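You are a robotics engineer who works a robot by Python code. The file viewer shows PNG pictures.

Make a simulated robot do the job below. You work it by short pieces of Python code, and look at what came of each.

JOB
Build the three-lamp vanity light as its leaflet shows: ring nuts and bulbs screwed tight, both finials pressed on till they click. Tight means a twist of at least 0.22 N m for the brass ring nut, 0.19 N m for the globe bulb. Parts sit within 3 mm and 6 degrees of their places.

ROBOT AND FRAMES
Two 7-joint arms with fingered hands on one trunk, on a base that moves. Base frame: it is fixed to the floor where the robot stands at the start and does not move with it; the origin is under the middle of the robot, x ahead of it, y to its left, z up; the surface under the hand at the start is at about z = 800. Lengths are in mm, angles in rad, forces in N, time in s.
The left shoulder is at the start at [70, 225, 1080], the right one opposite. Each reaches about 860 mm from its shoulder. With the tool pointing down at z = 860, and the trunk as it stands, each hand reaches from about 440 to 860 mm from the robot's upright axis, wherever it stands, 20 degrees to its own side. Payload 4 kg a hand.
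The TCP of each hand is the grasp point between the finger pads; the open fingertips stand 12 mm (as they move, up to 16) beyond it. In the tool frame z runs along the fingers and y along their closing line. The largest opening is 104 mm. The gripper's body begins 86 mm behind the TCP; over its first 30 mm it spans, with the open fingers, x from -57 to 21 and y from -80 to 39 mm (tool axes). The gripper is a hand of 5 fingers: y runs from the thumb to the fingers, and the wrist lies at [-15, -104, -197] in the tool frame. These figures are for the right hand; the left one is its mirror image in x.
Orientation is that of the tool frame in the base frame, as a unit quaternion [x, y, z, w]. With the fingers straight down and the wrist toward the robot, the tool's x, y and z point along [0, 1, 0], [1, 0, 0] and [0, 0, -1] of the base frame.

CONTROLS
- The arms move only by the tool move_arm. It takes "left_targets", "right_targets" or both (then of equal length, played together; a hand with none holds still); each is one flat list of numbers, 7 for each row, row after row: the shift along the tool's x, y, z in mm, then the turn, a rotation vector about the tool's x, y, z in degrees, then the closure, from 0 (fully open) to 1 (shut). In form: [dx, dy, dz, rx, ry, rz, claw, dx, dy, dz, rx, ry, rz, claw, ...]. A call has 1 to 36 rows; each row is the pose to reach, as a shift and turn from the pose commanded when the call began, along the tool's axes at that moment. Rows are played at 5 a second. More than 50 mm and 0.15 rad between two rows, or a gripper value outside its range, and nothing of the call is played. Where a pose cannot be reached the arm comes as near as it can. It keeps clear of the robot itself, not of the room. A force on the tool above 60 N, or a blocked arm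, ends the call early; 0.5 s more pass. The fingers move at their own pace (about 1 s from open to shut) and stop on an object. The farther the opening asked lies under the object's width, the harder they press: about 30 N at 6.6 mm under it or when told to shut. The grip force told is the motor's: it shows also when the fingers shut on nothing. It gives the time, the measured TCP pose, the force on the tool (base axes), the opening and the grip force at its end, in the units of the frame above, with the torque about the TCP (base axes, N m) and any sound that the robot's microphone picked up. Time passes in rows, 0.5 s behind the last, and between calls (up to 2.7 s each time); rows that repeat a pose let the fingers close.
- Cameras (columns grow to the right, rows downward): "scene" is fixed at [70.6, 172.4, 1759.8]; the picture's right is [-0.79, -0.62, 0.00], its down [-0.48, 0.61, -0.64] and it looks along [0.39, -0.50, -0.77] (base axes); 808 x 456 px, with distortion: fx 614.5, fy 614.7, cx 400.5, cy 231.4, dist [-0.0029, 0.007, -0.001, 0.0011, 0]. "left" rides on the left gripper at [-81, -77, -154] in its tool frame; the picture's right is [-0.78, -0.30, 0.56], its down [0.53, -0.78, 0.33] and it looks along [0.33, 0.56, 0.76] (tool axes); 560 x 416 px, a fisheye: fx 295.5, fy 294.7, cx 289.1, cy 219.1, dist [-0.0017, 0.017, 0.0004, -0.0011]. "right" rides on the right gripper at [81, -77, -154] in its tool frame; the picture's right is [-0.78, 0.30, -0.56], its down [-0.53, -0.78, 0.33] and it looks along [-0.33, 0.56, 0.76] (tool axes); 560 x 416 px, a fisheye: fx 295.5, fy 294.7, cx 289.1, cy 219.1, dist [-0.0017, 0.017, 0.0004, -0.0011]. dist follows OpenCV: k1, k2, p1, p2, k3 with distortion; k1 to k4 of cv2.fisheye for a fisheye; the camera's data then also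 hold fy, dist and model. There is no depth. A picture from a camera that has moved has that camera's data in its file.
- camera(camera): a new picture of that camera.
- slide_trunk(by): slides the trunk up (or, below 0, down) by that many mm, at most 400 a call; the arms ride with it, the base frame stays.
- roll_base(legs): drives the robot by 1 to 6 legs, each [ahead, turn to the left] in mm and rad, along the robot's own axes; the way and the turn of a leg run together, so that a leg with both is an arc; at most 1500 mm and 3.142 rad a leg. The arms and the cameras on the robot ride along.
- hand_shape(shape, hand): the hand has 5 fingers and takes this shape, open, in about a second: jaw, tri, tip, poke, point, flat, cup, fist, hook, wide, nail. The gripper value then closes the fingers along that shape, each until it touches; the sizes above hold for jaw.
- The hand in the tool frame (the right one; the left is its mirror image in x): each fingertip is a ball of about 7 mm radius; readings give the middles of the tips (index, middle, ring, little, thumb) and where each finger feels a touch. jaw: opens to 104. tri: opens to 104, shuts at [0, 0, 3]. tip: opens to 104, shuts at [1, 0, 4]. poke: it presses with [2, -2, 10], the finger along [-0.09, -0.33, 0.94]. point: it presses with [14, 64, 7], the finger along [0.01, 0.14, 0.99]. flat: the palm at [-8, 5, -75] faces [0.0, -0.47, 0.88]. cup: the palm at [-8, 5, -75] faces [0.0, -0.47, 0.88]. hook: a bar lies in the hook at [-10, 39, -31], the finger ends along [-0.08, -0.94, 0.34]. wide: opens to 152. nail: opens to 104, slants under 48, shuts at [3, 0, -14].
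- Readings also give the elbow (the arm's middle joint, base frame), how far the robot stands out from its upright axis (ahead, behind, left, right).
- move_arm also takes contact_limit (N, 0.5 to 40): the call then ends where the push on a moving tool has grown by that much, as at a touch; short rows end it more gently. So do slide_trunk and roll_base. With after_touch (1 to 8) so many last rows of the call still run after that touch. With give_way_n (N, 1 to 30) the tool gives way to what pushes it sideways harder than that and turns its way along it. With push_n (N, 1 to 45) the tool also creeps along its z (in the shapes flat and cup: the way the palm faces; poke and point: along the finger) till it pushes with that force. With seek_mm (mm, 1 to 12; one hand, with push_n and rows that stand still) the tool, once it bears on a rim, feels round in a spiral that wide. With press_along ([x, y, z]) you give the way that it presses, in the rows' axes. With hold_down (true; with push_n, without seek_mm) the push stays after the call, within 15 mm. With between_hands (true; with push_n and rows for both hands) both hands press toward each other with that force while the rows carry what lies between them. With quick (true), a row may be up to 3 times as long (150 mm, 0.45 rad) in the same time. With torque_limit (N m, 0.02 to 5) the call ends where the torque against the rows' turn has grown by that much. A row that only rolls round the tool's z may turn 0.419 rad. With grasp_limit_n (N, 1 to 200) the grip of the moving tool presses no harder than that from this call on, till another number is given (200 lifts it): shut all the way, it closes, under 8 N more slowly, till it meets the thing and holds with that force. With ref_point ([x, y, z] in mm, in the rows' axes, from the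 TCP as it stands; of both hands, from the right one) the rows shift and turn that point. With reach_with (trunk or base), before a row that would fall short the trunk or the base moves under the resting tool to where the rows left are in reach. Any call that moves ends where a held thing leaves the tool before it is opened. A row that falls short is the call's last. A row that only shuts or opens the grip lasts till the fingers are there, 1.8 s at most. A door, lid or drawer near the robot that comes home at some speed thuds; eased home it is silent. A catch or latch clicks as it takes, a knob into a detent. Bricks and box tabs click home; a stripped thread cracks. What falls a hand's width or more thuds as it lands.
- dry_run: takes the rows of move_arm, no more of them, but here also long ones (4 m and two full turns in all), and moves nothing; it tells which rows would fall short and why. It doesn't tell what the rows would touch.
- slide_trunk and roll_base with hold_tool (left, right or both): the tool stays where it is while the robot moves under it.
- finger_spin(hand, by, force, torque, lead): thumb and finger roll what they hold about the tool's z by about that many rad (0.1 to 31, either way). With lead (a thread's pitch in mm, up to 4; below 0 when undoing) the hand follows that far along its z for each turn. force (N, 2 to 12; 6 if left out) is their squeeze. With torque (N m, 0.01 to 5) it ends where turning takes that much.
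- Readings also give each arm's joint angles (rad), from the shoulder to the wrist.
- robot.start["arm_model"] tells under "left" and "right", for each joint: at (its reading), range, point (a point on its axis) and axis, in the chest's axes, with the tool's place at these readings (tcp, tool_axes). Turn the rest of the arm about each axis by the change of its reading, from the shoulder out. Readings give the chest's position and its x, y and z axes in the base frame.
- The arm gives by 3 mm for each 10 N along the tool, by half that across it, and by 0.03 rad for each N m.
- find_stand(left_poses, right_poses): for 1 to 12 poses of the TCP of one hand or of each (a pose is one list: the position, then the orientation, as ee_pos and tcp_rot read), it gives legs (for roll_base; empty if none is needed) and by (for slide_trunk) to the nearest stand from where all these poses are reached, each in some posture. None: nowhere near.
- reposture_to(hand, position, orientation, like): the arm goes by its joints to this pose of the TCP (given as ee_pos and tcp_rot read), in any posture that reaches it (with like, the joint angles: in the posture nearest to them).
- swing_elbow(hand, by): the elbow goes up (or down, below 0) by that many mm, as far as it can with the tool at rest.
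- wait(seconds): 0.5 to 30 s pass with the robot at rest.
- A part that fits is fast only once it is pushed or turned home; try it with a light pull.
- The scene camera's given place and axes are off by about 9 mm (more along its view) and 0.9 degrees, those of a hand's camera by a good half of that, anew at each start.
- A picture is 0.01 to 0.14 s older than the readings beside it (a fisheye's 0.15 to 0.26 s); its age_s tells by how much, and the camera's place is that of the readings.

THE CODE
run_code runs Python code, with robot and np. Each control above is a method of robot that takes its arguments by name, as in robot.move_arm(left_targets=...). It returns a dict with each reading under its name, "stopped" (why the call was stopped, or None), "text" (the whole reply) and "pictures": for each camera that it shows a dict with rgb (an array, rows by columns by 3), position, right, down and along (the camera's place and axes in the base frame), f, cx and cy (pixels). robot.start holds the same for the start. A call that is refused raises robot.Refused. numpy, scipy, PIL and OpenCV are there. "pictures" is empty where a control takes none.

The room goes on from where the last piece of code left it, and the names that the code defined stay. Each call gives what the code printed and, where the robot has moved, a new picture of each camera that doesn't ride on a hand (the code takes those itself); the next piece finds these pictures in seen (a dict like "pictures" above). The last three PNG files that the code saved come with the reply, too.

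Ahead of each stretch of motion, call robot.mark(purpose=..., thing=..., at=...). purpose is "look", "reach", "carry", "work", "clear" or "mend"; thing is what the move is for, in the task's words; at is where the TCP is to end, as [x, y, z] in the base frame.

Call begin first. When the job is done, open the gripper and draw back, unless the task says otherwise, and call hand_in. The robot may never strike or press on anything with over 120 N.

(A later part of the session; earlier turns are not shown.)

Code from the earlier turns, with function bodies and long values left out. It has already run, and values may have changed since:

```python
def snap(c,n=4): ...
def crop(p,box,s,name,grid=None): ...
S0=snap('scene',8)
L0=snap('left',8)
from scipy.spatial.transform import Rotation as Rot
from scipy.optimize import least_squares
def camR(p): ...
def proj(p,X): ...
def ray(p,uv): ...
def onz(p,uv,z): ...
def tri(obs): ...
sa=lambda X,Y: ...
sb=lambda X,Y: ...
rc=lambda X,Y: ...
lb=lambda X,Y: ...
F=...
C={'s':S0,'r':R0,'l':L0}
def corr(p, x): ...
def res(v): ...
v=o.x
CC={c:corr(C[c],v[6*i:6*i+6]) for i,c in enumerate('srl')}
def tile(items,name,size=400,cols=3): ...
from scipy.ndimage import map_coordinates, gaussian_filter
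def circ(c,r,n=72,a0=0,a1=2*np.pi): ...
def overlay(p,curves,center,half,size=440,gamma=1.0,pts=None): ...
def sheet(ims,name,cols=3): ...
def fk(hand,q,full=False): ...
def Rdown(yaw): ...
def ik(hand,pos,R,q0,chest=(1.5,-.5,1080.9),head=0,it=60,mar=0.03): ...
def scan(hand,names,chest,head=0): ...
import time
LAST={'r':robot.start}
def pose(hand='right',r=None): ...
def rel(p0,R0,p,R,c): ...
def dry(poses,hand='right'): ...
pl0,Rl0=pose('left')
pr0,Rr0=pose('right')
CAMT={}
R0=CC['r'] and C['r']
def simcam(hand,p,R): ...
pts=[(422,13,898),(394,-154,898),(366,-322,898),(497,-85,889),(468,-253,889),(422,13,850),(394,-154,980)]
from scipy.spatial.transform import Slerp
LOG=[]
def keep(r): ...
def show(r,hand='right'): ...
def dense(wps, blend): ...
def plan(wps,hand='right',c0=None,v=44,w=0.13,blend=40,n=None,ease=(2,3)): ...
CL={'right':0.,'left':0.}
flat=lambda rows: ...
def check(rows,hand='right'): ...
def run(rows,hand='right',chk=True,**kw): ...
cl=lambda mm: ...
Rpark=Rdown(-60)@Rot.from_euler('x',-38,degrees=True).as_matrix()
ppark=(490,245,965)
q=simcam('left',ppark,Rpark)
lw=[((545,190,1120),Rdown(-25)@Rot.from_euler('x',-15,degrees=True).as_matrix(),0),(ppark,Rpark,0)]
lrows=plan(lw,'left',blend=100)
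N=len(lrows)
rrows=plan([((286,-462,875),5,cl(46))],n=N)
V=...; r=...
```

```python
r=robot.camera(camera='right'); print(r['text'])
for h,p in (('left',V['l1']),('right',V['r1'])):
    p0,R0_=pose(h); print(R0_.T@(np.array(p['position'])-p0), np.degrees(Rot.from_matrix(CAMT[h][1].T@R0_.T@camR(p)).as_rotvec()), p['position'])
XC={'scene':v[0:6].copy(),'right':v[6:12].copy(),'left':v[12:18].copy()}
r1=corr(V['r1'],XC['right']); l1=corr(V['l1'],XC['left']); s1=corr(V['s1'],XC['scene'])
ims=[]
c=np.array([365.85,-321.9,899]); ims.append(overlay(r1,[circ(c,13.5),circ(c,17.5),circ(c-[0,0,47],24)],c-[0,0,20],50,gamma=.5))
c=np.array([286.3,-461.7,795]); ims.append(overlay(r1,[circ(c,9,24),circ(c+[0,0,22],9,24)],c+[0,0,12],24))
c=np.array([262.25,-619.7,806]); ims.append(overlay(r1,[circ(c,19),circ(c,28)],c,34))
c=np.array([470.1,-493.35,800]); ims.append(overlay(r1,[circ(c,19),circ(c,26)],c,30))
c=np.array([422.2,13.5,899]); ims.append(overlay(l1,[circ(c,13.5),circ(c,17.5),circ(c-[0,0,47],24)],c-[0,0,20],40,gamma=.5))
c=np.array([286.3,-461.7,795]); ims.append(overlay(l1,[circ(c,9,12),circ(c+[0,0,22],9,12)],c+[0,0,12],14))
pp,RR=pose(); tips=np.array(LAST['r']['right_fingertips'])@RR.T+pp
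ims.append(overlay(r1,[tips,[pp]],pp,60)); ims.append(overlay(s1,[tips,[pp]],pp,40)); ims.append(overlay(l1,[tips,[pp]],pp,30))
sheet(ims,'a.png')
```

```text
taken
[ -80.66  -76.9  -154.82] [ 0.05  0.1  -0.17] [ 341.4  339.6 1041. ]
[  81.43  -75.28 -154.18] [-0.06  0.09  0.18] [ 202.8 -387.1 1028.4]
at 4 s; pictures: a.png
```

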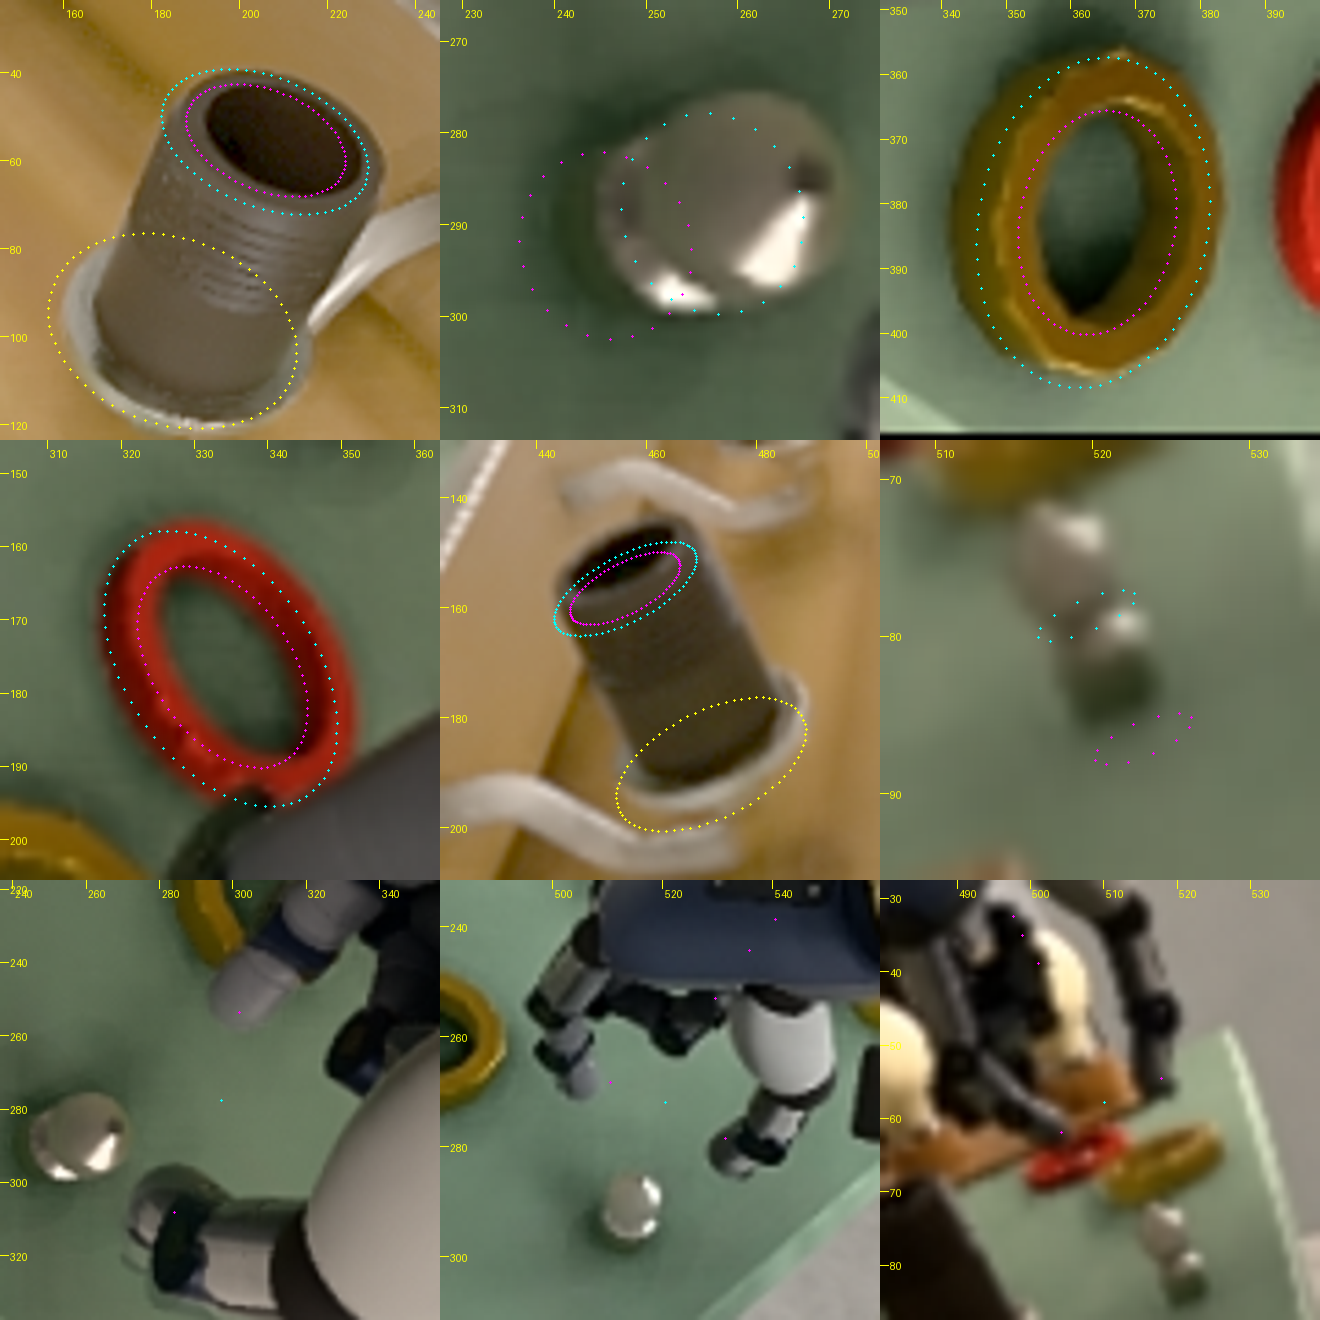

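```python
def feat(p,kind):
    key='_f'+kind
    if key in p: return p[key]
    a=p['rgb'].astype(float)
    R_,G,B=a[...,0],a[...,1],a[...,2]
    if kind=='lum': f=.3*R_+.59*G+.11*B
    elif kind=='dark': f=-(.3*R_+.59*G+.11*B)
    elif kind=='logdark': f=-60*np.log(.3*R_+.59*G+.11*B+8)
    elif kind=='red': f=R_-G
    elif kind=='yel': f=R_+0.0*G-B+ (R_-G)
    elif kind=='grey': f=.5*(R_+B)
    p[key]=gaussian_filter(f,0.5); return p[key]
def sdist(p,uv,c,prof,hole):
    # signed distance in px of rays from outline (positive = outside of the outline)
    r=ray(p,uv); o=np.array(p['position']); ds=[]
    for rr,dz in prof:
        t=(c[2]+dz-o[2])/r[:,2]
        d=o[:2]+r[:,:2]*t[:,None]-c[:2]; n=np.linalg.norm(d,axis=1); u=d/n[:,None]
        # mm in plane -> angle across the ray
        k=np.abs(r[:,2])/np.sqrt(r[:,2]**2+((u*r[:,:2]).sum(1))**2)
        ds.append((n-rr)*k/np.abs(t)*p['f'])
    ds=np.array(ds)
    return ds.max(0) if hole else ds.min(0)
def contour(p,c,prof,hole,n=60):
    zc=np.mean([z for _,z in prof]); u0=proj(p,c+[0,0,zc])[0]
    a=np.linspace(0,2*np.pi,n,endpoint=False); D=np.stack([np.cos(a),np.sin(a)],1)
    lo=np.zeros(n); hi=np.ones(n)*np.max([np.linalg.norm(proj(p,circ(c+[0,0,z],r,12))-u0,axis=1).max() for r,z in prof])*1.2
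    for i in range(14):
        m=(lo+hi)/2; d=sdist(p,u0+D*m[:,None],c,prof,hole); lo=np.where(d<0,m,lo); hi=np.where(d<0,hi,m)
    U=u0+D*((lo+hi)/2)[:,None]
    T=np.roll(U,-1,0)-np.roll(U,1,0); Nn=np.stack([T[:,1],-T[:,0]],1); Nn/=np.linalg.norm(Nn,axis=1)[:,None]+1e-9
    return U,Nn
def edges(p,c,prof,hole,kind,rng=3,n=60,thr=6,mask=None):
    U,Nn=contour(p,np.array(c,float),prof,hole,n); f=feat(p,kind)
    t=np.arange(-rng-1,rng+1.01,.2); Pp=U[:,None]+Nn[:,None]*t[None,:,None]
    val=map_coordinates(f,[Pp[...,1],Pp[...,0]],order=3 if False else 1,mode='nearest')
    g=np.gradient(gaussian_filter(val,(0,2.5)),axis=1)/.2*(1 if hole else -1)
    out=[];gs=[]
    H,W=f.shape
    for i in range(n):
        if not(3<U[i,0]<W-4 and 3<U[i,1]<H-4): continue
        j=5+np.argmax(g[i,5:-5])
        if j in(5,len(t)-6) or g[i,j]<thr: continue
        a,b,cc=g[i,j-1:j+2]; dj=.5*(a-cc)/(a-2*b+cc-1e-9)
        q=U[i]+Nn[i]*(t[j]+dj*.2)
        if mask is not None and mask[int(round(np.clip(q[1],0,H-1))),int(round(np.clip(q[0],0,W-1)))]: continue
        out.append(q); gs.append(b)
    if not out: return np.zeros((0,2))
    out=np.array(out);gs=np.array(gs)
    return out[gs>0.4*np.percentile(gs,70)]
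DIM=dict(zt=795.,blkRo=25.5,blkRi=19.,blkh=5.,redRo=26.,redRi=19.,redh=5.,brRo=28.,brRi=18.,brh=11.,stRo=29.,stRi=19.,sth=11.,shRo=73.,shh=47.,shRi=19.,sht=3.,socz=899.,socRi=13.3,socRo=17.8)
def outlines(name,D):
    k=name[:-1]
    if k in('blk','red','br'):
        kind={'blk':'dark','red':'red','br':'yel'}[k]
        return [([(D[k+'Ro'],0.5),(D[k+'Ro'],D[k+'h']-.5)],False,kind),([(D[k+'Ri'],0.5),(D[k+'Ri'],D[k+'h']-.5)],True,kind)]
    if k=='st': return [([(D['stRo'],D['sth'])],False,'grey'),([(D['stRi'],D['sth'])],True,'grey')]
    if k=='sh': return [([(D['shRo'],D['shh']),(D['shRb'],1)],False,'lum'),([(D['shRi'],0),(D['shRi'],D['sht'])],True,'lum')]
    if k=='soc': return [([(D['socRi'],D['socz']-D['zt'])],False,'logdark')]
DIM['shRb']=53.
XY={k:tri([(CC[c],uv) for c,uv in F[k].items()])[0][:2] for k in F if k[:-1] in('blk','red','br','st','sh','soc')}
# views: raw picture, camera name, own pose offset, visible parts
allp=list(XY)
VW={'S0':dict(p=S0,cam='scene',vis=[k for k in allp if k not in('sh1','blk2')]),
    's1':dict(p=V['s1'],cam='scene',vis=['sh1','sh3']),
    'R0':dict(p=C['r'],cam='right',vis=[k for k in allp if k not in('sh3','soc1','blk2')]),
    'L0':dict(p=L0,cam='left',vis=['sh1','sh2','blk1','blk2','st1','st2','soc2']),
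    'r1':dict(p=V['r1'],cam='right',vis=['soc3','red1','blk3','st3','red2','br3','red3']),
    'l1':dict(p=V['l1'],cam='left',vis=['sh1','sh2','blk1','red1','soc1'])}
for w in VW.values(): w['x']=np.zeros(6)
def cam(w): 
    w=VW[w] if isinstance(w,str) else w
    q=corr(w['p'],XC[w['cam']]+w['x']); return q
def cen(k): return np.r_[XY[k],DIM['zt']]
def extract(wn,rng):
    w=VW[wn]; q=cam(w); w['obs']=[]
    for kind in('dark','red','yel','grey','lum','logdark'): feat(w['p'],kind)
    q=cam(w)
    for k in w['vis']:
        for j,(prof,hole,kind) in enumerate(outlines(k,DIM)):
            e=edges(q,cen(k),prof,hole,kind,rng,n=40,thr=3,mask=w.get('mask'))
            if len(e)>8: w['obs'].append((k,j,e))
def BA(views,rng=3,free_dims=None,verbose=True,extra=None):
    for wn in views: extract(wn,rng) if not VW[wn].get('fixed') else None
    names=sorted({k for wn in views for k,_,_ in VW[wn]['obs']}); dn=list(DIM) if free_dims is None else free_dims
    hv=[wn for wn in views if VW[wn]['cam']!='scene']
    x0=np.r_[XC['scene'],XC['right'],XC['left'],np.concatenate([VW[wn]['x'] for wn in hv]),[DIM[d] for d in dn],np.concatenate([XY[k] for k in names])]
    i1=18+6*len(hv); i2=i1+len(dn)
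    def unpack(x):
        xc={'scene':x[:6],'right':x[6:12],'left':x[12:18]}
        xv={wn:x[18+6*i:24+6*i] for i,wn in enumerate(hv)}
        D=dict(DIM); D.update(zip(dn,x[i1:i2])); xy=dict(zip(names,x[i2:].reshape(-1,2)))
        return xc,xv,D,xy
    def fun(x,split=False):
        xc,xv,D,xy=unpack(x); r=[]; sp={}
        for wn in views:
            w=VW[wn]; q=corr(w['p'],xc[w['cam']]+xv.get(wn,0))
            for k,j,e in w['obs']:
                prof,hole,_=outlines(k,D)[j]
                d=sdist(q,e,np.r_[xy[k],D['zt']],prof,hole); sp[wn,k,j]=d
                d=d/0.35; r.append(np.sign(d)*np.sqrt(np.log1p(d*d))*0.5)
        if split: return sp
        r+= [x[:3]/0.009,x[3:6]/np.array([5,5,8]),x[6:9]/.005,x[9:12]/3,x[12:15]/.005,x[15:18]/3]
        for wn in hv: r+=[xv[wn][:3]/.002,xv[wn][3:]/.7]
        r.append([(D[d]-DIM0[d])/DSIG.get(d,3) for d in dn])
        if extra: r.append(extra(xc,xv,D,xy))
        return np.concatenate(r)
    o=least_squares(fun,x0,x_scale='jac',max_nfev=25)
    xc,xv,D,xy=unpack(o.x)
    for c in xc: XC[c]=xc[c].copy()
    for wn in xv: VW[wn]['x']=xv[wn].copy()
    DIM.update(D); XY.update({k:a.copy() for k,a in xy.items()})
    if verbose:
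        sp=fun(o.x,True)
        for c in XC: print(c,np.degrees(XC[c][:3]),XC[c][3:])
        for wn in views: print(wn,np.degrees(VW[wn]['x'][:3]),VW[wn]['x'][3:],'med|e|',np.median(np.abs(np.concatenate([d for (a,_,_),d in sp.items() if a==wn]))).round(2))
        print({k:round(float(a),1) for k,a in DIM.items()}); print({k:a.round(1).tolist() for k,a in XY.items()})
DIM0=dict(DIM); DIM0['zt']=800; DIM0['socz']=904; DSIG={'zt':10,'socz':20}
t=time.time()
BA(list(VW),5,verbose=False); BA(list(VW),3,verbose=False); BA(list(VW),2); print(time.time()-t)
def showfit(wn,names,half=30,gamma=1):
    w=VW[wn]; q=cam(w); ims=[]
    for k in names:
        cv=[circ(cen(k)+[0,0,z],r_,48) for prof,_,_ in outlines(k,DIM) for r_,z in prof]
        e=[e for kk,j,e in w['obs'] if kk==k]
        c0=cv[0].mean(0); hf=int(np.abs(proj(q,cv[0])-proj(q,c0)).max()*1.4)+3
        ims.append(overlay(q,cv,c0,hf,size=330,gamma=gamma,pts=np.concatenate(e) if e else None))
    return ims
sheet(showfit('r1',VW['r1']['vis'],gamma=.7)+showfit('l1',VW['l1']['vis'],gamma=.7)+showfit('R0',['soc3','br2','blk3','sh2'],gamma=.7),'a.png',4)
```

```text
scene [-0.56  0.43 -0.62] [ 1.84 -4.57 -4.23]
right [ 0.21 -0.44  0.2 ] [-4.91 -0.58 -2.9 ]
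left [-0.21  0.4  -0.42] [ 1.92 -2.38 -1.04]
S0 [0. 0. 0.] [0. 0. 0.] med|e| 0.13
s1 [0. 0. 0.] [0. 0. 0.] med|e| 0.19
R0 [ 0.   -0.02  0.09] [ 0.18 -0.2   1.25] med|e| 0.15
L0 [ 0.04  0.   -0.07] [-0.05 -0.33 -0.07] med|e| 0.17
r1 [ 0.03 -0.05 -0.06] [-0.45  0.17 -1.41] med|e| 0.15
l1 [-0.08  0.06 -0.  ] [0.15 0.2  0.02] med|e| 0.25
{'zt': 798.4, 'blkRo': 26.3, 'blkRi': 17.8, 'blkh': 7.1, 'redRo': 25.5, 'redRi': 19.0, 'redh': 8.1, 'brRo': 26.6, 'brRi': 19.0, 'brh': 12.1, 'stRo': 28.9, 'stRi': 19.1, 'sth': 11.2, 'shRo': 73.0, 'shh': 46.2, 'shRi': 20.5, 'sht': 3.5, 'socz': 902.1, 'socRi': 13.2, 'socRo': 17.8, 'shRb': 54.9}
{'blk1': [660.8, -8.9], 'blk2': [580.3, -9.6], 'blk3': [693.0, -419.3], 'st1': [599.9, -118.8], 'st2': [558.7, -233.6], 'st3': [563.6, -471.1], 'red1': [625.1, -387.0], 'red2': [467.6, -491.1], 'red3': [290.2, -695.5], 'br1': [539.4, -364.6], 'br2': [383.0, -482.3], 'br3': [261.7, -618.6], 'sh1': [793.0, -50.1], 'sh2': [727.2, -280.2], 'sh3': [471.3, -671.0], 'soc1': [419.7, 13.4], 'soc2': [391.6, -154.0], 'soc3': [363.6, -321.6]}
881.3715288639069
at 4 s; pictures: a.png
```

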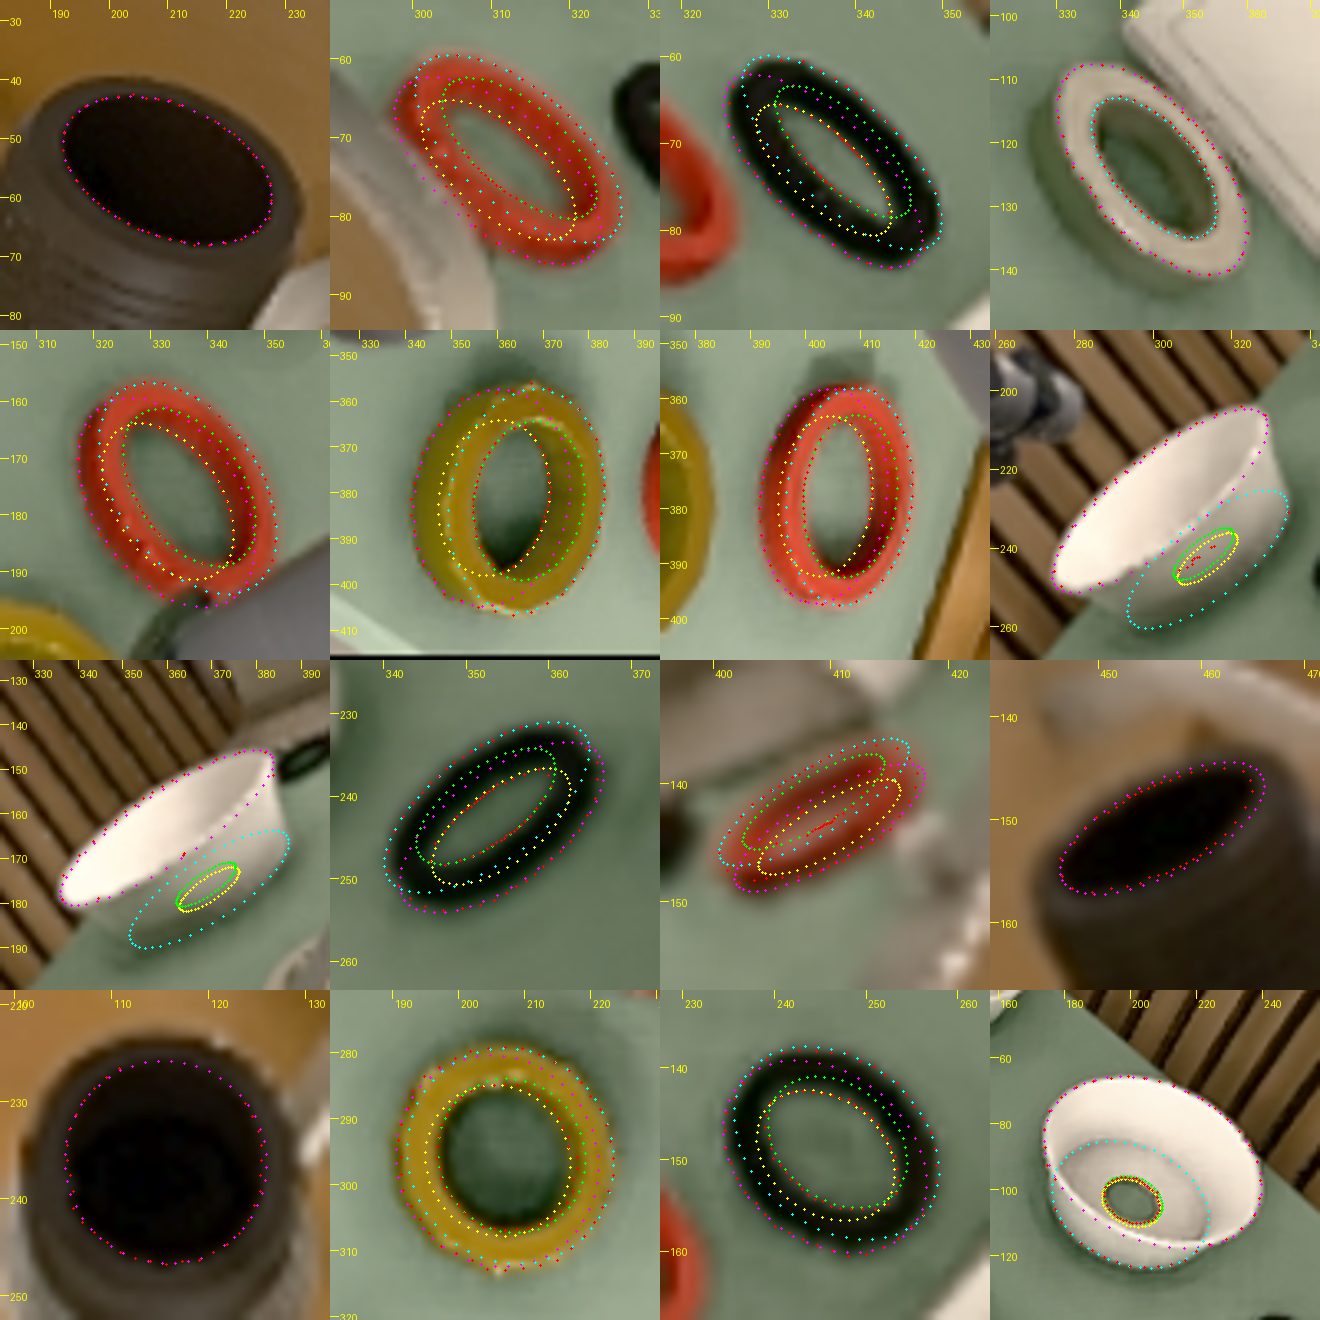

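```python
import os
print(os.cpu_count())
t=time.time(); q=cam('r1'); e=VW['r1']['obs'][0][2]
for i in range(100): sdist(q,e,cen('soc3'),[(13,100)],False)
print(time.time()-t); t=time.time()
for i in range(100): camR(q)
print(time.time()-t); t=time.time()
A=np.random.rand(3000,100); np.linalg.svd(A,full_matrices=False); print(time.time()-t); t=time.time()
np.linalg.solve(A.T@A,np.ones(100)); print(time.time()-t)
try:
    import threadpoolctl; print(threadpoolctl.threadpool_info())
except Exception as ex: print(ex)
```

```text
2
0.1103522777557373
0.004063129425048828
0.09263062477111816
0.0033109188079833984
No module named 'threadpoolctl'
at 4 s; pictures: none, as the robot has not moved
```

```python
def _sd(rw,o,c,pr,hole,f):
    ds=[]
    for a in (0,2):
        t=(c[:,2]+pr[:,a+1]-o[:,2])/rw[:,2]
        d=o[:,:2]+rw[:,:2]*t[:,None]-c[:,:2]; n=np.hypot(d[:,0],d[:,1])+1e-9
        k=np.abs(rw[:,2])/np.sqrt(rw[:,2]**2+((d*rw[:,:2]).sum(1)/n)**2)
        ds.append((n-pr[:,a])*k/np.abs(t)*f)
    return np.where(hole,np.maximum(*ds),np.minimum(*ds))
def BA(views,rng=3,free_dims=None,verbose=True,free_cam=True,free_xy=True,reext=None,its=8):
    for wn in (views if reext is None else reext): extract(wn,rng)
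    names=sorted({k for wn in views for k,_,_ in VW[wn]['obs']}); dn=list(DIM) if free_dims is None else free_dims
    groups=[(i,k,j,e) for i,wn in enumerate(views) for k,j,e in VW[wn]['obs']]
    gi=np.concatenate([[g]*len(x[3]) for g,x in enumerate(groups)])
    vi=np.array([x[0] for x in groups])[gi]; ki=np.array([names.index(x[1]) for x in groups])[gi]
    rc_=np.concatenate([ray(VW[views[i]]['p'],e)@camR(VW[views[i]]['p']) for i,k,j,e in groups])
    f=np.array([VW[wn]['p']['f'] for wn in views])[vi]
    Rv=np.array([camR(VW[wn]['p']) for wn in views]); Pv=np.array([VW[wn]['p']['position'] for wn in views],float)
    ci=np.array([['scene','right','left'].index(VW[wn]['cam']) for wn in views])
    hole=np.array([outlines(k,DIM)[j][1] for i,k,j,e in groups])[gi]
    def prs(D):
        o=[]
        for i,k,j,e in groups:
            pr=outlines(k,D)[j][0]; o.append([pr[0][0],pr[0][1],pr[-1][0],pr[-1][1]])
        return np.array(o)[gi]
    nv=len(views); i1=18+6*nv; i2=i1+len(dn)
    x=np.r_[XC['scene'],XC['right'],XC['left'],np.concatenate([VW[wn]['x'] for wn in views]),[DIM[d] for d in dn],np.concatenate([XY[k] for k in names])]
    mu=np.r_[np.zeros(i1),[DIM0[d] for d in dn],x[i2:]]
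    sg=np.r_[[.009]*3,5,5,8,[.005]*3,[3]*3,[.005]*3,[3]*3,np.concatenate([[1e-7]*6 if VW[wn]['cam']=='scene' else [VW[wn].get('sr',.002)]*3+[VW[wn].get('sp',.7)]*3 for wn in views]),[DSIG.get(d,3) for d in dn],[30 if free_xy else 1e-4]*(2*len(names))]
    if not free_cam: mu[:18]=x[:18]; sg[:18]=1e-7
    def ev(xv,xy,D,pr):
        R2=Rv@Rot.from_rotvec(xv[:,:3]).as_matrix(); o=Pv+np.einsum('nij,nj->ni',Rv,xv[:,3:])
        rw=np.einsum('nij,nj->ni',R2[vi],rc_)
        return _sd(rw,o[vi],np.c_[xy[ki],np.full(len(ki),D['zt'])],pr,hole,f)
    N=len(gi); ar=np.arange(N)
    for it in range(its):
        xv=x[:18].reshape(3,6)[ci]+x[18:i1].reshape(-1,6); xy=x[i2:].reshape(-1,2); D=dict(DIM); D.update(zip(dn,x[i1:i2])); pr=prs(D)
        d=ev(xv,xy,D,pr); J=np.zeros((N,len(x)))
        for a in range(6):
            h=1e-5 if a<3 else 1e-2; z=xv.copy(); z[:,a]+=h; g=(ev(z,xy,D,pr)-d)/h
            J[ar,6*ci[vi]+a]=g; J[ar,18+6*vi+a]=g
        for a in range(2):
            z=xy.copy(); z[:,a]+=.01; J[ar,i2+2*ki+a]=(ev(xv,z,D,pr)-d)/.01
        for a,nm in enumerate(dn):
            D2=dict(D); D2[nm]+=.01; J[:,i1+a]=(ev(xv,xy,D2,prs(D2))-d)/.01
        sc=0.35 if it>1 else 1.0
        w=0.25/0.35**2/(1+(d/sc)**2)
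        Js=J*sg; Hh=Js.T@(Js*w[:,None])+np.eye(len(x)); b=Js.T@(w*d)+(x-mu)/sg
        x=x-sg*np.linalg.solve(Hh,b)
    sd=sg*np.sqrt(np.diag(np.linalg.inv(Hh)))
    for i,c in enumerate(['scene','right','left']): XC[c]=x[6*i:6*i+6].copy()
    for i,wn in enumerate(views): VW[wn]['x']=x[18+6*i:24+6*i].copy()
    DIM.update(zip(dn,x[i1:i2])); XY.update({k:a.copy() for k,a in zip(names,x[i2:].reshape(-1,2))})
    if verbose:
        for i,c in enumerate(XC): print(c,np.degrees(XC[c][:3]),XC[c][3:],'sd',sd[6*i+3:6*i+6])
        for i,wn in enumerate(views):
            if verbose>1 or i>=nv-3: print(wn,np.degrees(VW[wn]['x'][:3]),VW[wn]['x'][3:],'med|e|',np.median(np.abs(d[vi==i])).round(2))
        print({k:round(float(a),1) for k,a in DIM.items()}); print({k:a.round(1).tolist() for k,a in XY.items()})
# hand views: fuse the two noisy pose readings, on the nominal mount
CAMT['right']=(np.array([81.2,-77.,-154.4]),CAMT['right'][1]); CAMT['left']=(np.array([-81.2,-77.,-154.4]),CAMT['left'][1])
def fuse(p,hand,r):
    pe,Re=pose(hand,r); t,M=CAMT[hand]
    Rc=camR(p)@M.T; Rm=Rot.from_matrix([Re,Rc]).mean().as_matrix()
    pm=(pe+np.array(p['position'])-Rm@t)/2
    q=dict(p); q['position']=pm+Rm@t; q['right'],q['down'],q['along']=(Rm@M).T; q['tcp']=(pm,Rm); return q
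for wn,h,r in (('R0','right',robot.start),('L0','left',robot.start),('r1','right',LAST['r']),('l1','left',LAST['r'])):
    VW[wn]['p']=fuse(VW[wn]['p'],h,r)
t=time.time(); BA(list(VW),2,verbose=2); print(time.time()-t)
def tcp_of(wn):
    w=VW[wn]; h=w['cam']; q=cam(wn); q0=corr(w['p'],XC[h]); pm,Rm=w['p']['tcp']
    dR=camR(q)@camR(q0).T
    return np.array(q['position'])+dR@(pm-np.array(q0['position'])),dR@Rm
def sph(p,c,r,n=24):
    d=np.array(c)-p['position']; d/=np.linalg.norm(d); a=np.cross(d,[0,0,1.]); a/=np.linalg.norm(a); b=np.cross(d,a)
    t=np.linspace(0,2*np.pi,n,endpoint=False)[:,None]; return np.array(c)+r*(np.cos(t)*a+np.sin(t)*b)
pp,RR=tcp_of('r1'); print(pp)
tips=np.array(LAST['r']['right_fingertips'])@RR.T+pp
r1,l1,s1=cam('r1'),cam('l1'),cam('s1')
ims=[overlay(q,[sph(q,t_,7) for t_ in tips[[0,4,1]]]+[[pp]],pp,h,660,gamma=.7) for q,h in((r1,55),(s1,30),(l1,22))]
zt=DIM['zt']
X,e=tri([(r1,(268.5,284.5)),(cam('R0'),(173.6,344.9)),(cam('S0'),(516,285.8))]); print(X,e)
c=np.r_[X[:2],zt]
ims.append(overlay(r1,[circ(c,9,24),circ(c+[0,0,10],9,24),circ(c+[0,0,23],9,24),[X]],c+[0,0,14],22,660,gamma=.7))
sheet(ims,'a.png',2)
```

```text
scene [-0.58  0.46 -0.67] [ 1.48 -5.12 -4.52] sd [2.42 2.08 3.03]
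right [ 0.2  -0.49  0.2 ] [-4.2  -0.2  -2.58] sd [1.68 2.09 1.78]
left [-0.23  0.43 -0.51] [ 2.02 -2.37 -0.93] sd [1.92 1.42 1.63]
S0 [ 0.  0. -0.] [ 0. -0.  0.] med|e| 0.13
s1 [-0. -0.  0.] [-0.  0. -0.] med|e| 0.19
R0 [-0.01 -0.05  0.05] [0.03 0.05 0.87] med|e| 0.15
L0 [ 0.04 -0.01 -0.04] [-0.08 -0.31 -0.06] med|e| 0.17
r1 [ 0.04 -0.03 -0.01] [-0.26 -0.06 -1.01] med|e| 0.14
l1 [-0.08  0.08 -0.04] [0.19 0.19 0.01] med|e| 0.22
{'zt': 797.8, 'blkRo': 26.3, 'blkRi': 17.8, 'blkh': 7.1, 'redRo': 25.5, 'redRi': 19.1, 'redh': 8.1, 'brRo': 26.6, 'brRi': 19.0, 'brh': 12.1, 'stRo': 28.9, 'stRi': 19.1, 'sth': 11.3, 'shRo': 73.0, 'shh': 46.2, 'shRi': 20.5, 'sht': 3.5, 'socz': 901.6, 'socRi': 13.3, 'socRo': 17.8, 'shRb': 55.0}
{'blk1': [660.8, -9.1], 'blk2': [580.4, -9.7], 'blk3': [693.3, -419.8], 'st1': [600.0, -119.1], 'st2': [558.9, -234.0], 'st3': [563.9, -471.7], 'red1': [625.4, -387.5], 'red2': [467.8, -491.9], 'red3': [290.4, -696.8], 'br1': [539.6, -365.2], 'br2': [383.2, -483.2], 'br3': [261.9, -619.9], 'sh1': [793.1, -50.2], 'sh2': [727.4, -280.5], 'sh3': [471.7, -672.1], 'soc1': [419.7, 13.1], 'soc2': [391.6, -154.5], 'soc3': [363.7, -322.3]}
3.079441785812378
[ 285.06 -460.52  874.53]
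[ 285.46 -461.16  832.72] [array([-0.5, -0.2]), array([0.1, 0.3]), array([-0.2, -0.2])]
at 4 s; pictures: a.png
```

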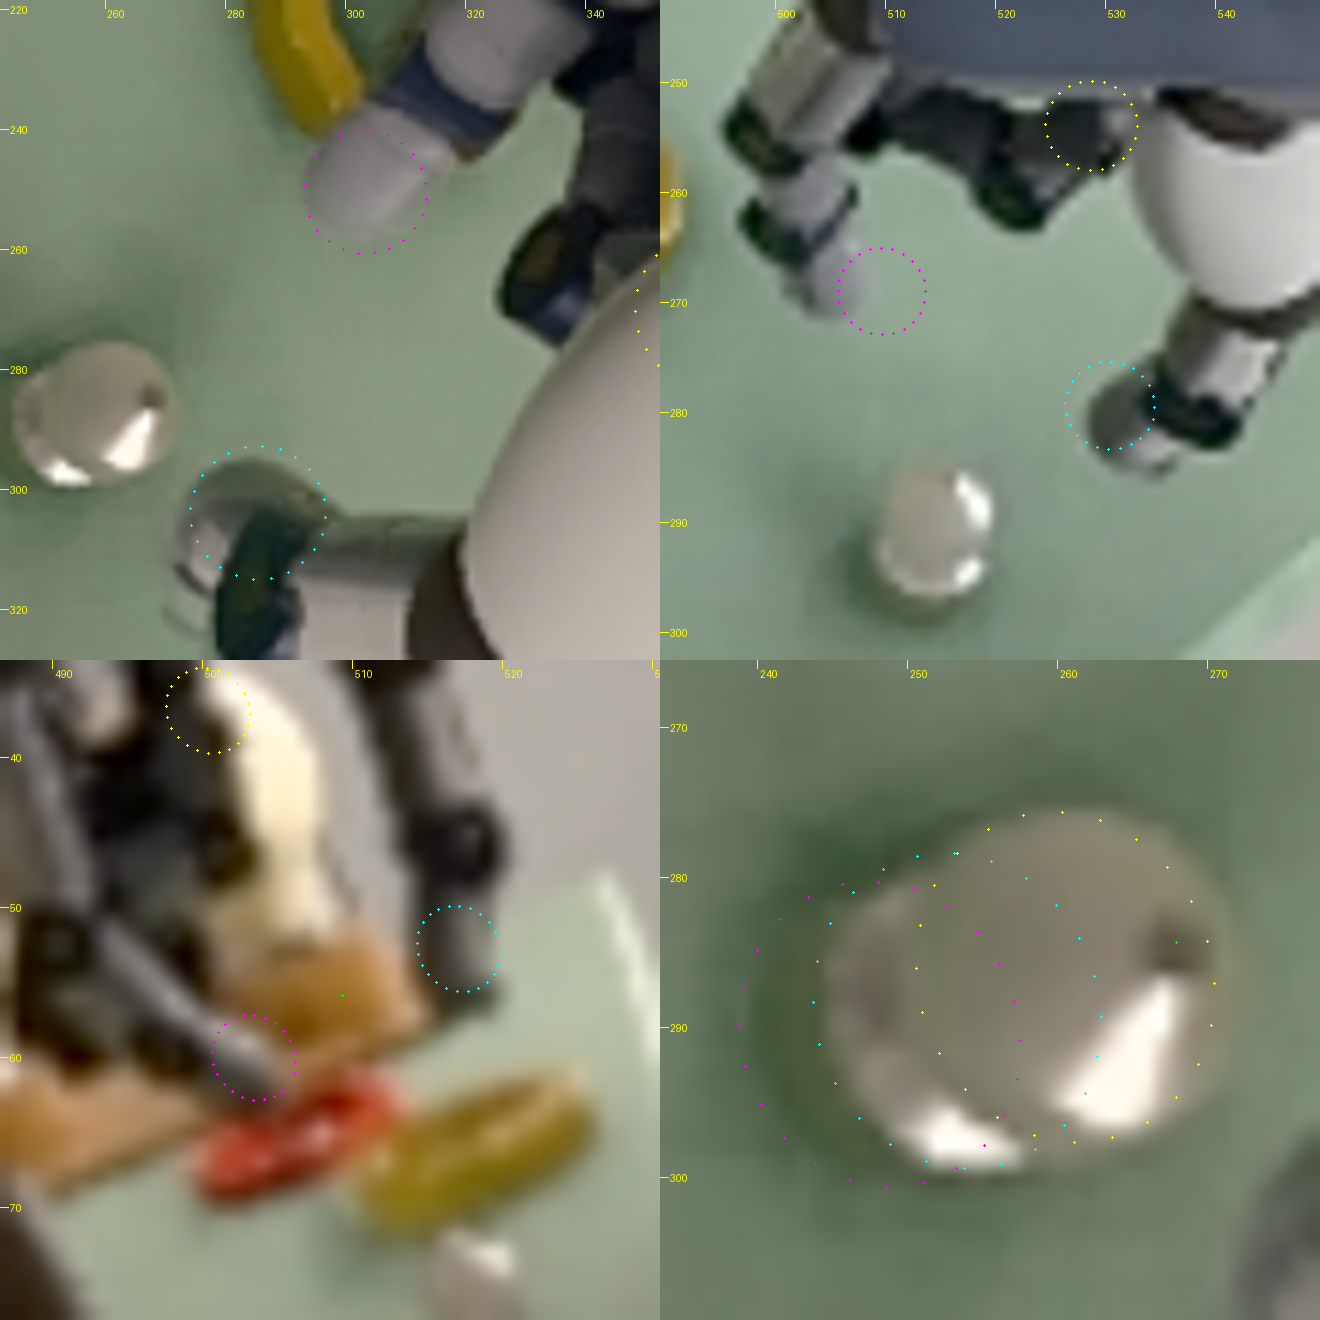

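```python
r=keep(robot.wait(seconds=0.5)); show(r)
V['r1b']=snap('right'); print(V['r1b']['position'])
q=dict(cam('r1')); q['rgb']=V['r1b']['rgb']
qs=dict(cam('s1')); qs['rgb']=snap('scene')['rgb']
ql=dict(cam('l1')); ql['rgb']=snap('left')['rgb']
tips=np.array(LAST['r']['right_fingertips'])@RR.T+pp
ims=[overlay(q_,[sph(q_,t_,7) for t_ in tips[[0,4,1]]]+[[pp]],pp,h,660,gamma=.7) for q_,h in((q,60),(qs,30),(ql,24))]
ims.append(overlay(ql,[circ(c,9,12),circ(c+[0,0,10],9,12),circ(c+[0,0,23],9,12),[X]],c+[0,0,14],12,660))
sheet(ims,'a.png',2)
for nm,obs in {'stud1':[('S0',(282.7,348.6)),('L0',(461.4,329.6)),('R0',(51.8,84.3))],'stud2':[('S0',(365.7,289)),('R0',(117.7,151.3))],'fin2':[('S0',(515,224)),('R0',(264,333.5))]}.items():
    print(nm,tri([(cam(w),uv) for w,uv in obs]))
```

```text
t 4.5 stopped: None | pos [ 285.1 -461.3  874.2] yaw 5.1 z [-0.  0. -1.] | F [0.7, -0.1, -0.7] T [-0.01, 0.0, -0.01] | open 44.5 grip 0.0
    right_fingertips: [[0.4, 29.8, 4.3], [-9.1, -3.9, -47.1], [-24.7, -6.8, -54.7], [-35.9, -7.7, -62.5], [0.1, -30.7, 3.5]]
[ 202.8 -387.  1028.6]
stud1 (array([495.22, -85.55, 893.95]), [array([ 0.1, -0. ]), array([-0. , -0.2]), array([-0.1,  0. ])])
stud2 (array([ 465.95, -252.67,  895.8 ]), [array([-0.2, -0.2]), array([-0.2,  0.2])])
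fin2 (array([ 365.25, -590.86,  826.48]), [array([0.4, 0.2]), array([ 0.1, -0.5])])
at 4 s; pictures: scene, a.png
```

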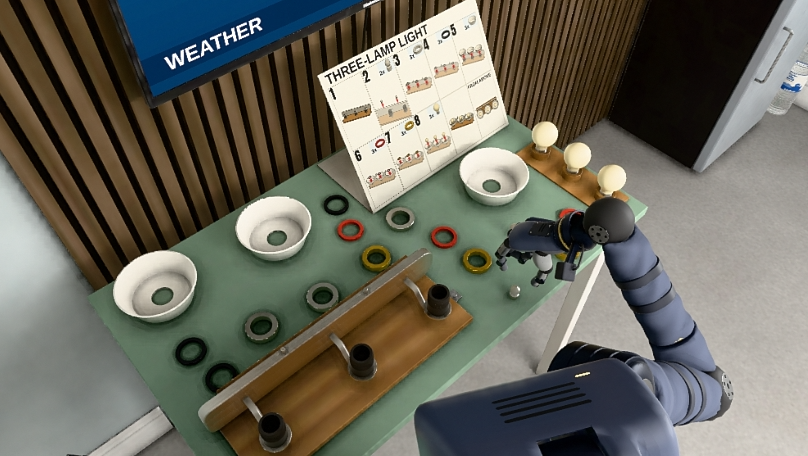

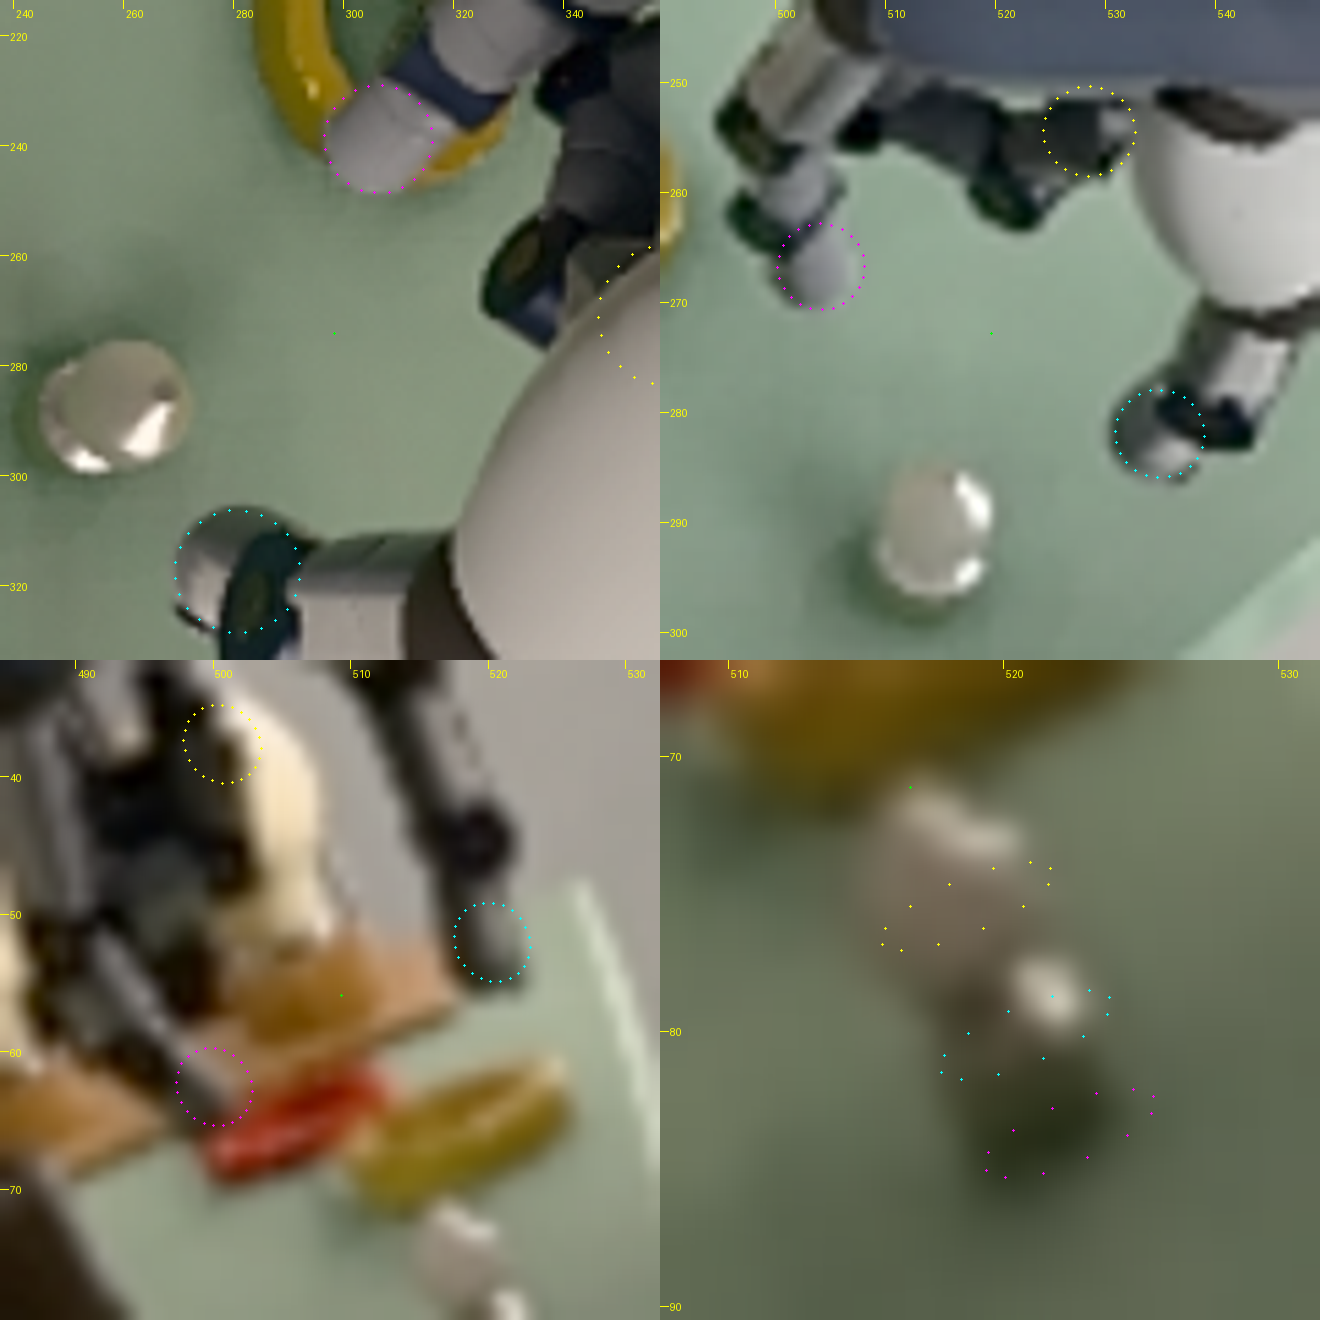

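```python
def rows_delta(d,claws,R=None,hand='right',fr=None):
    # straight shift d (base axes) from the commanded pose, eased
    R=pose(hand)[1] if R is None else R
    n=len(claws)
    if fr is None:
        u=(np.arange(n)+1)/n; fr=u*u*(3-2*u)
    return [list(R.T@(np.array(d,float)*f_))+[0,0,0,c] for f_,c in zip(fr,claws)]
def hold(rows,claws): return list(rows)+[list(rows[-1][:6])+[c] for c in claws]
robot.mark(purpose='reach',thing='finial',at=[285.5,-461.2,811.5])
rows=hold(rows_delta([0.9,-1.0,811.5-874.5],[cl(46)]*5),[cl(32),cl(22),1,1])
r=run(rows,grasp_limit_n=6)
def view(name,vis,hand='right',n=3):
    p=fuse(snap(hand,n),hand,LAST['r']); VW[name]=dict(p=p,cam=hand,vis=vis,x=np.zeros(6),obs=[]); return p
def others():
    qs=dict(cam('s1')); qs['rgb']=snap('scene',3)['rgb']
    ql=dict(cam('l1')); ql['rgb']=snap('left',3)['rgb']
    for q_ in (qs,ql):
        for k in [k for k in q_ if k.startswith('_f')]: del q_[k]
    return qs,ql
view('r2',['soc3','st3','red2','br3','red3'])
qs,ql=others(); q=cam('r2'); pp,RR=tcp_of('r2'); tips=np.array(LAST['r']['right_fingertips'])@RR.T+pp
crop(q,(0,0,560,416),2,'b.png',20)
sheet([overlay(q_,[sph(q_,t_,7) for t_ in tips[[0,4]]]+[[pp]],pp,h,440,gamma=.7) for q_,h in((q,45),(qs,24),(ql,20))],'a.png')
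```

```text
t 7.0 stopped: stopped in row 7 (right hand): the held thing left the tool; the commanded pose is now the measured one | pos [ 286.7 -462.9  811.1] yaw 5.1 z [-0.  0. -1.] | F [-0.5, 0.5, 0.2] T [0.01, 0.01, 0.04] | open 24.0 grip 5.8
    right_fingertips: [[1.2, 13.3, 1.9], [-8.8, -4.1, -55.3], [-25.4, -7.6, -61.7], [-35.9, -7.8, -67.6], [1.3, -14.1, 1.4]]
    right joints allow a turn about the tool's z of: [0.698, -2.967]
    stopped in row 7 (right hand): the held thing left the tool; the commanded pose is now the measured one
at 7 s; pictures: scene, b.png, a.png
```

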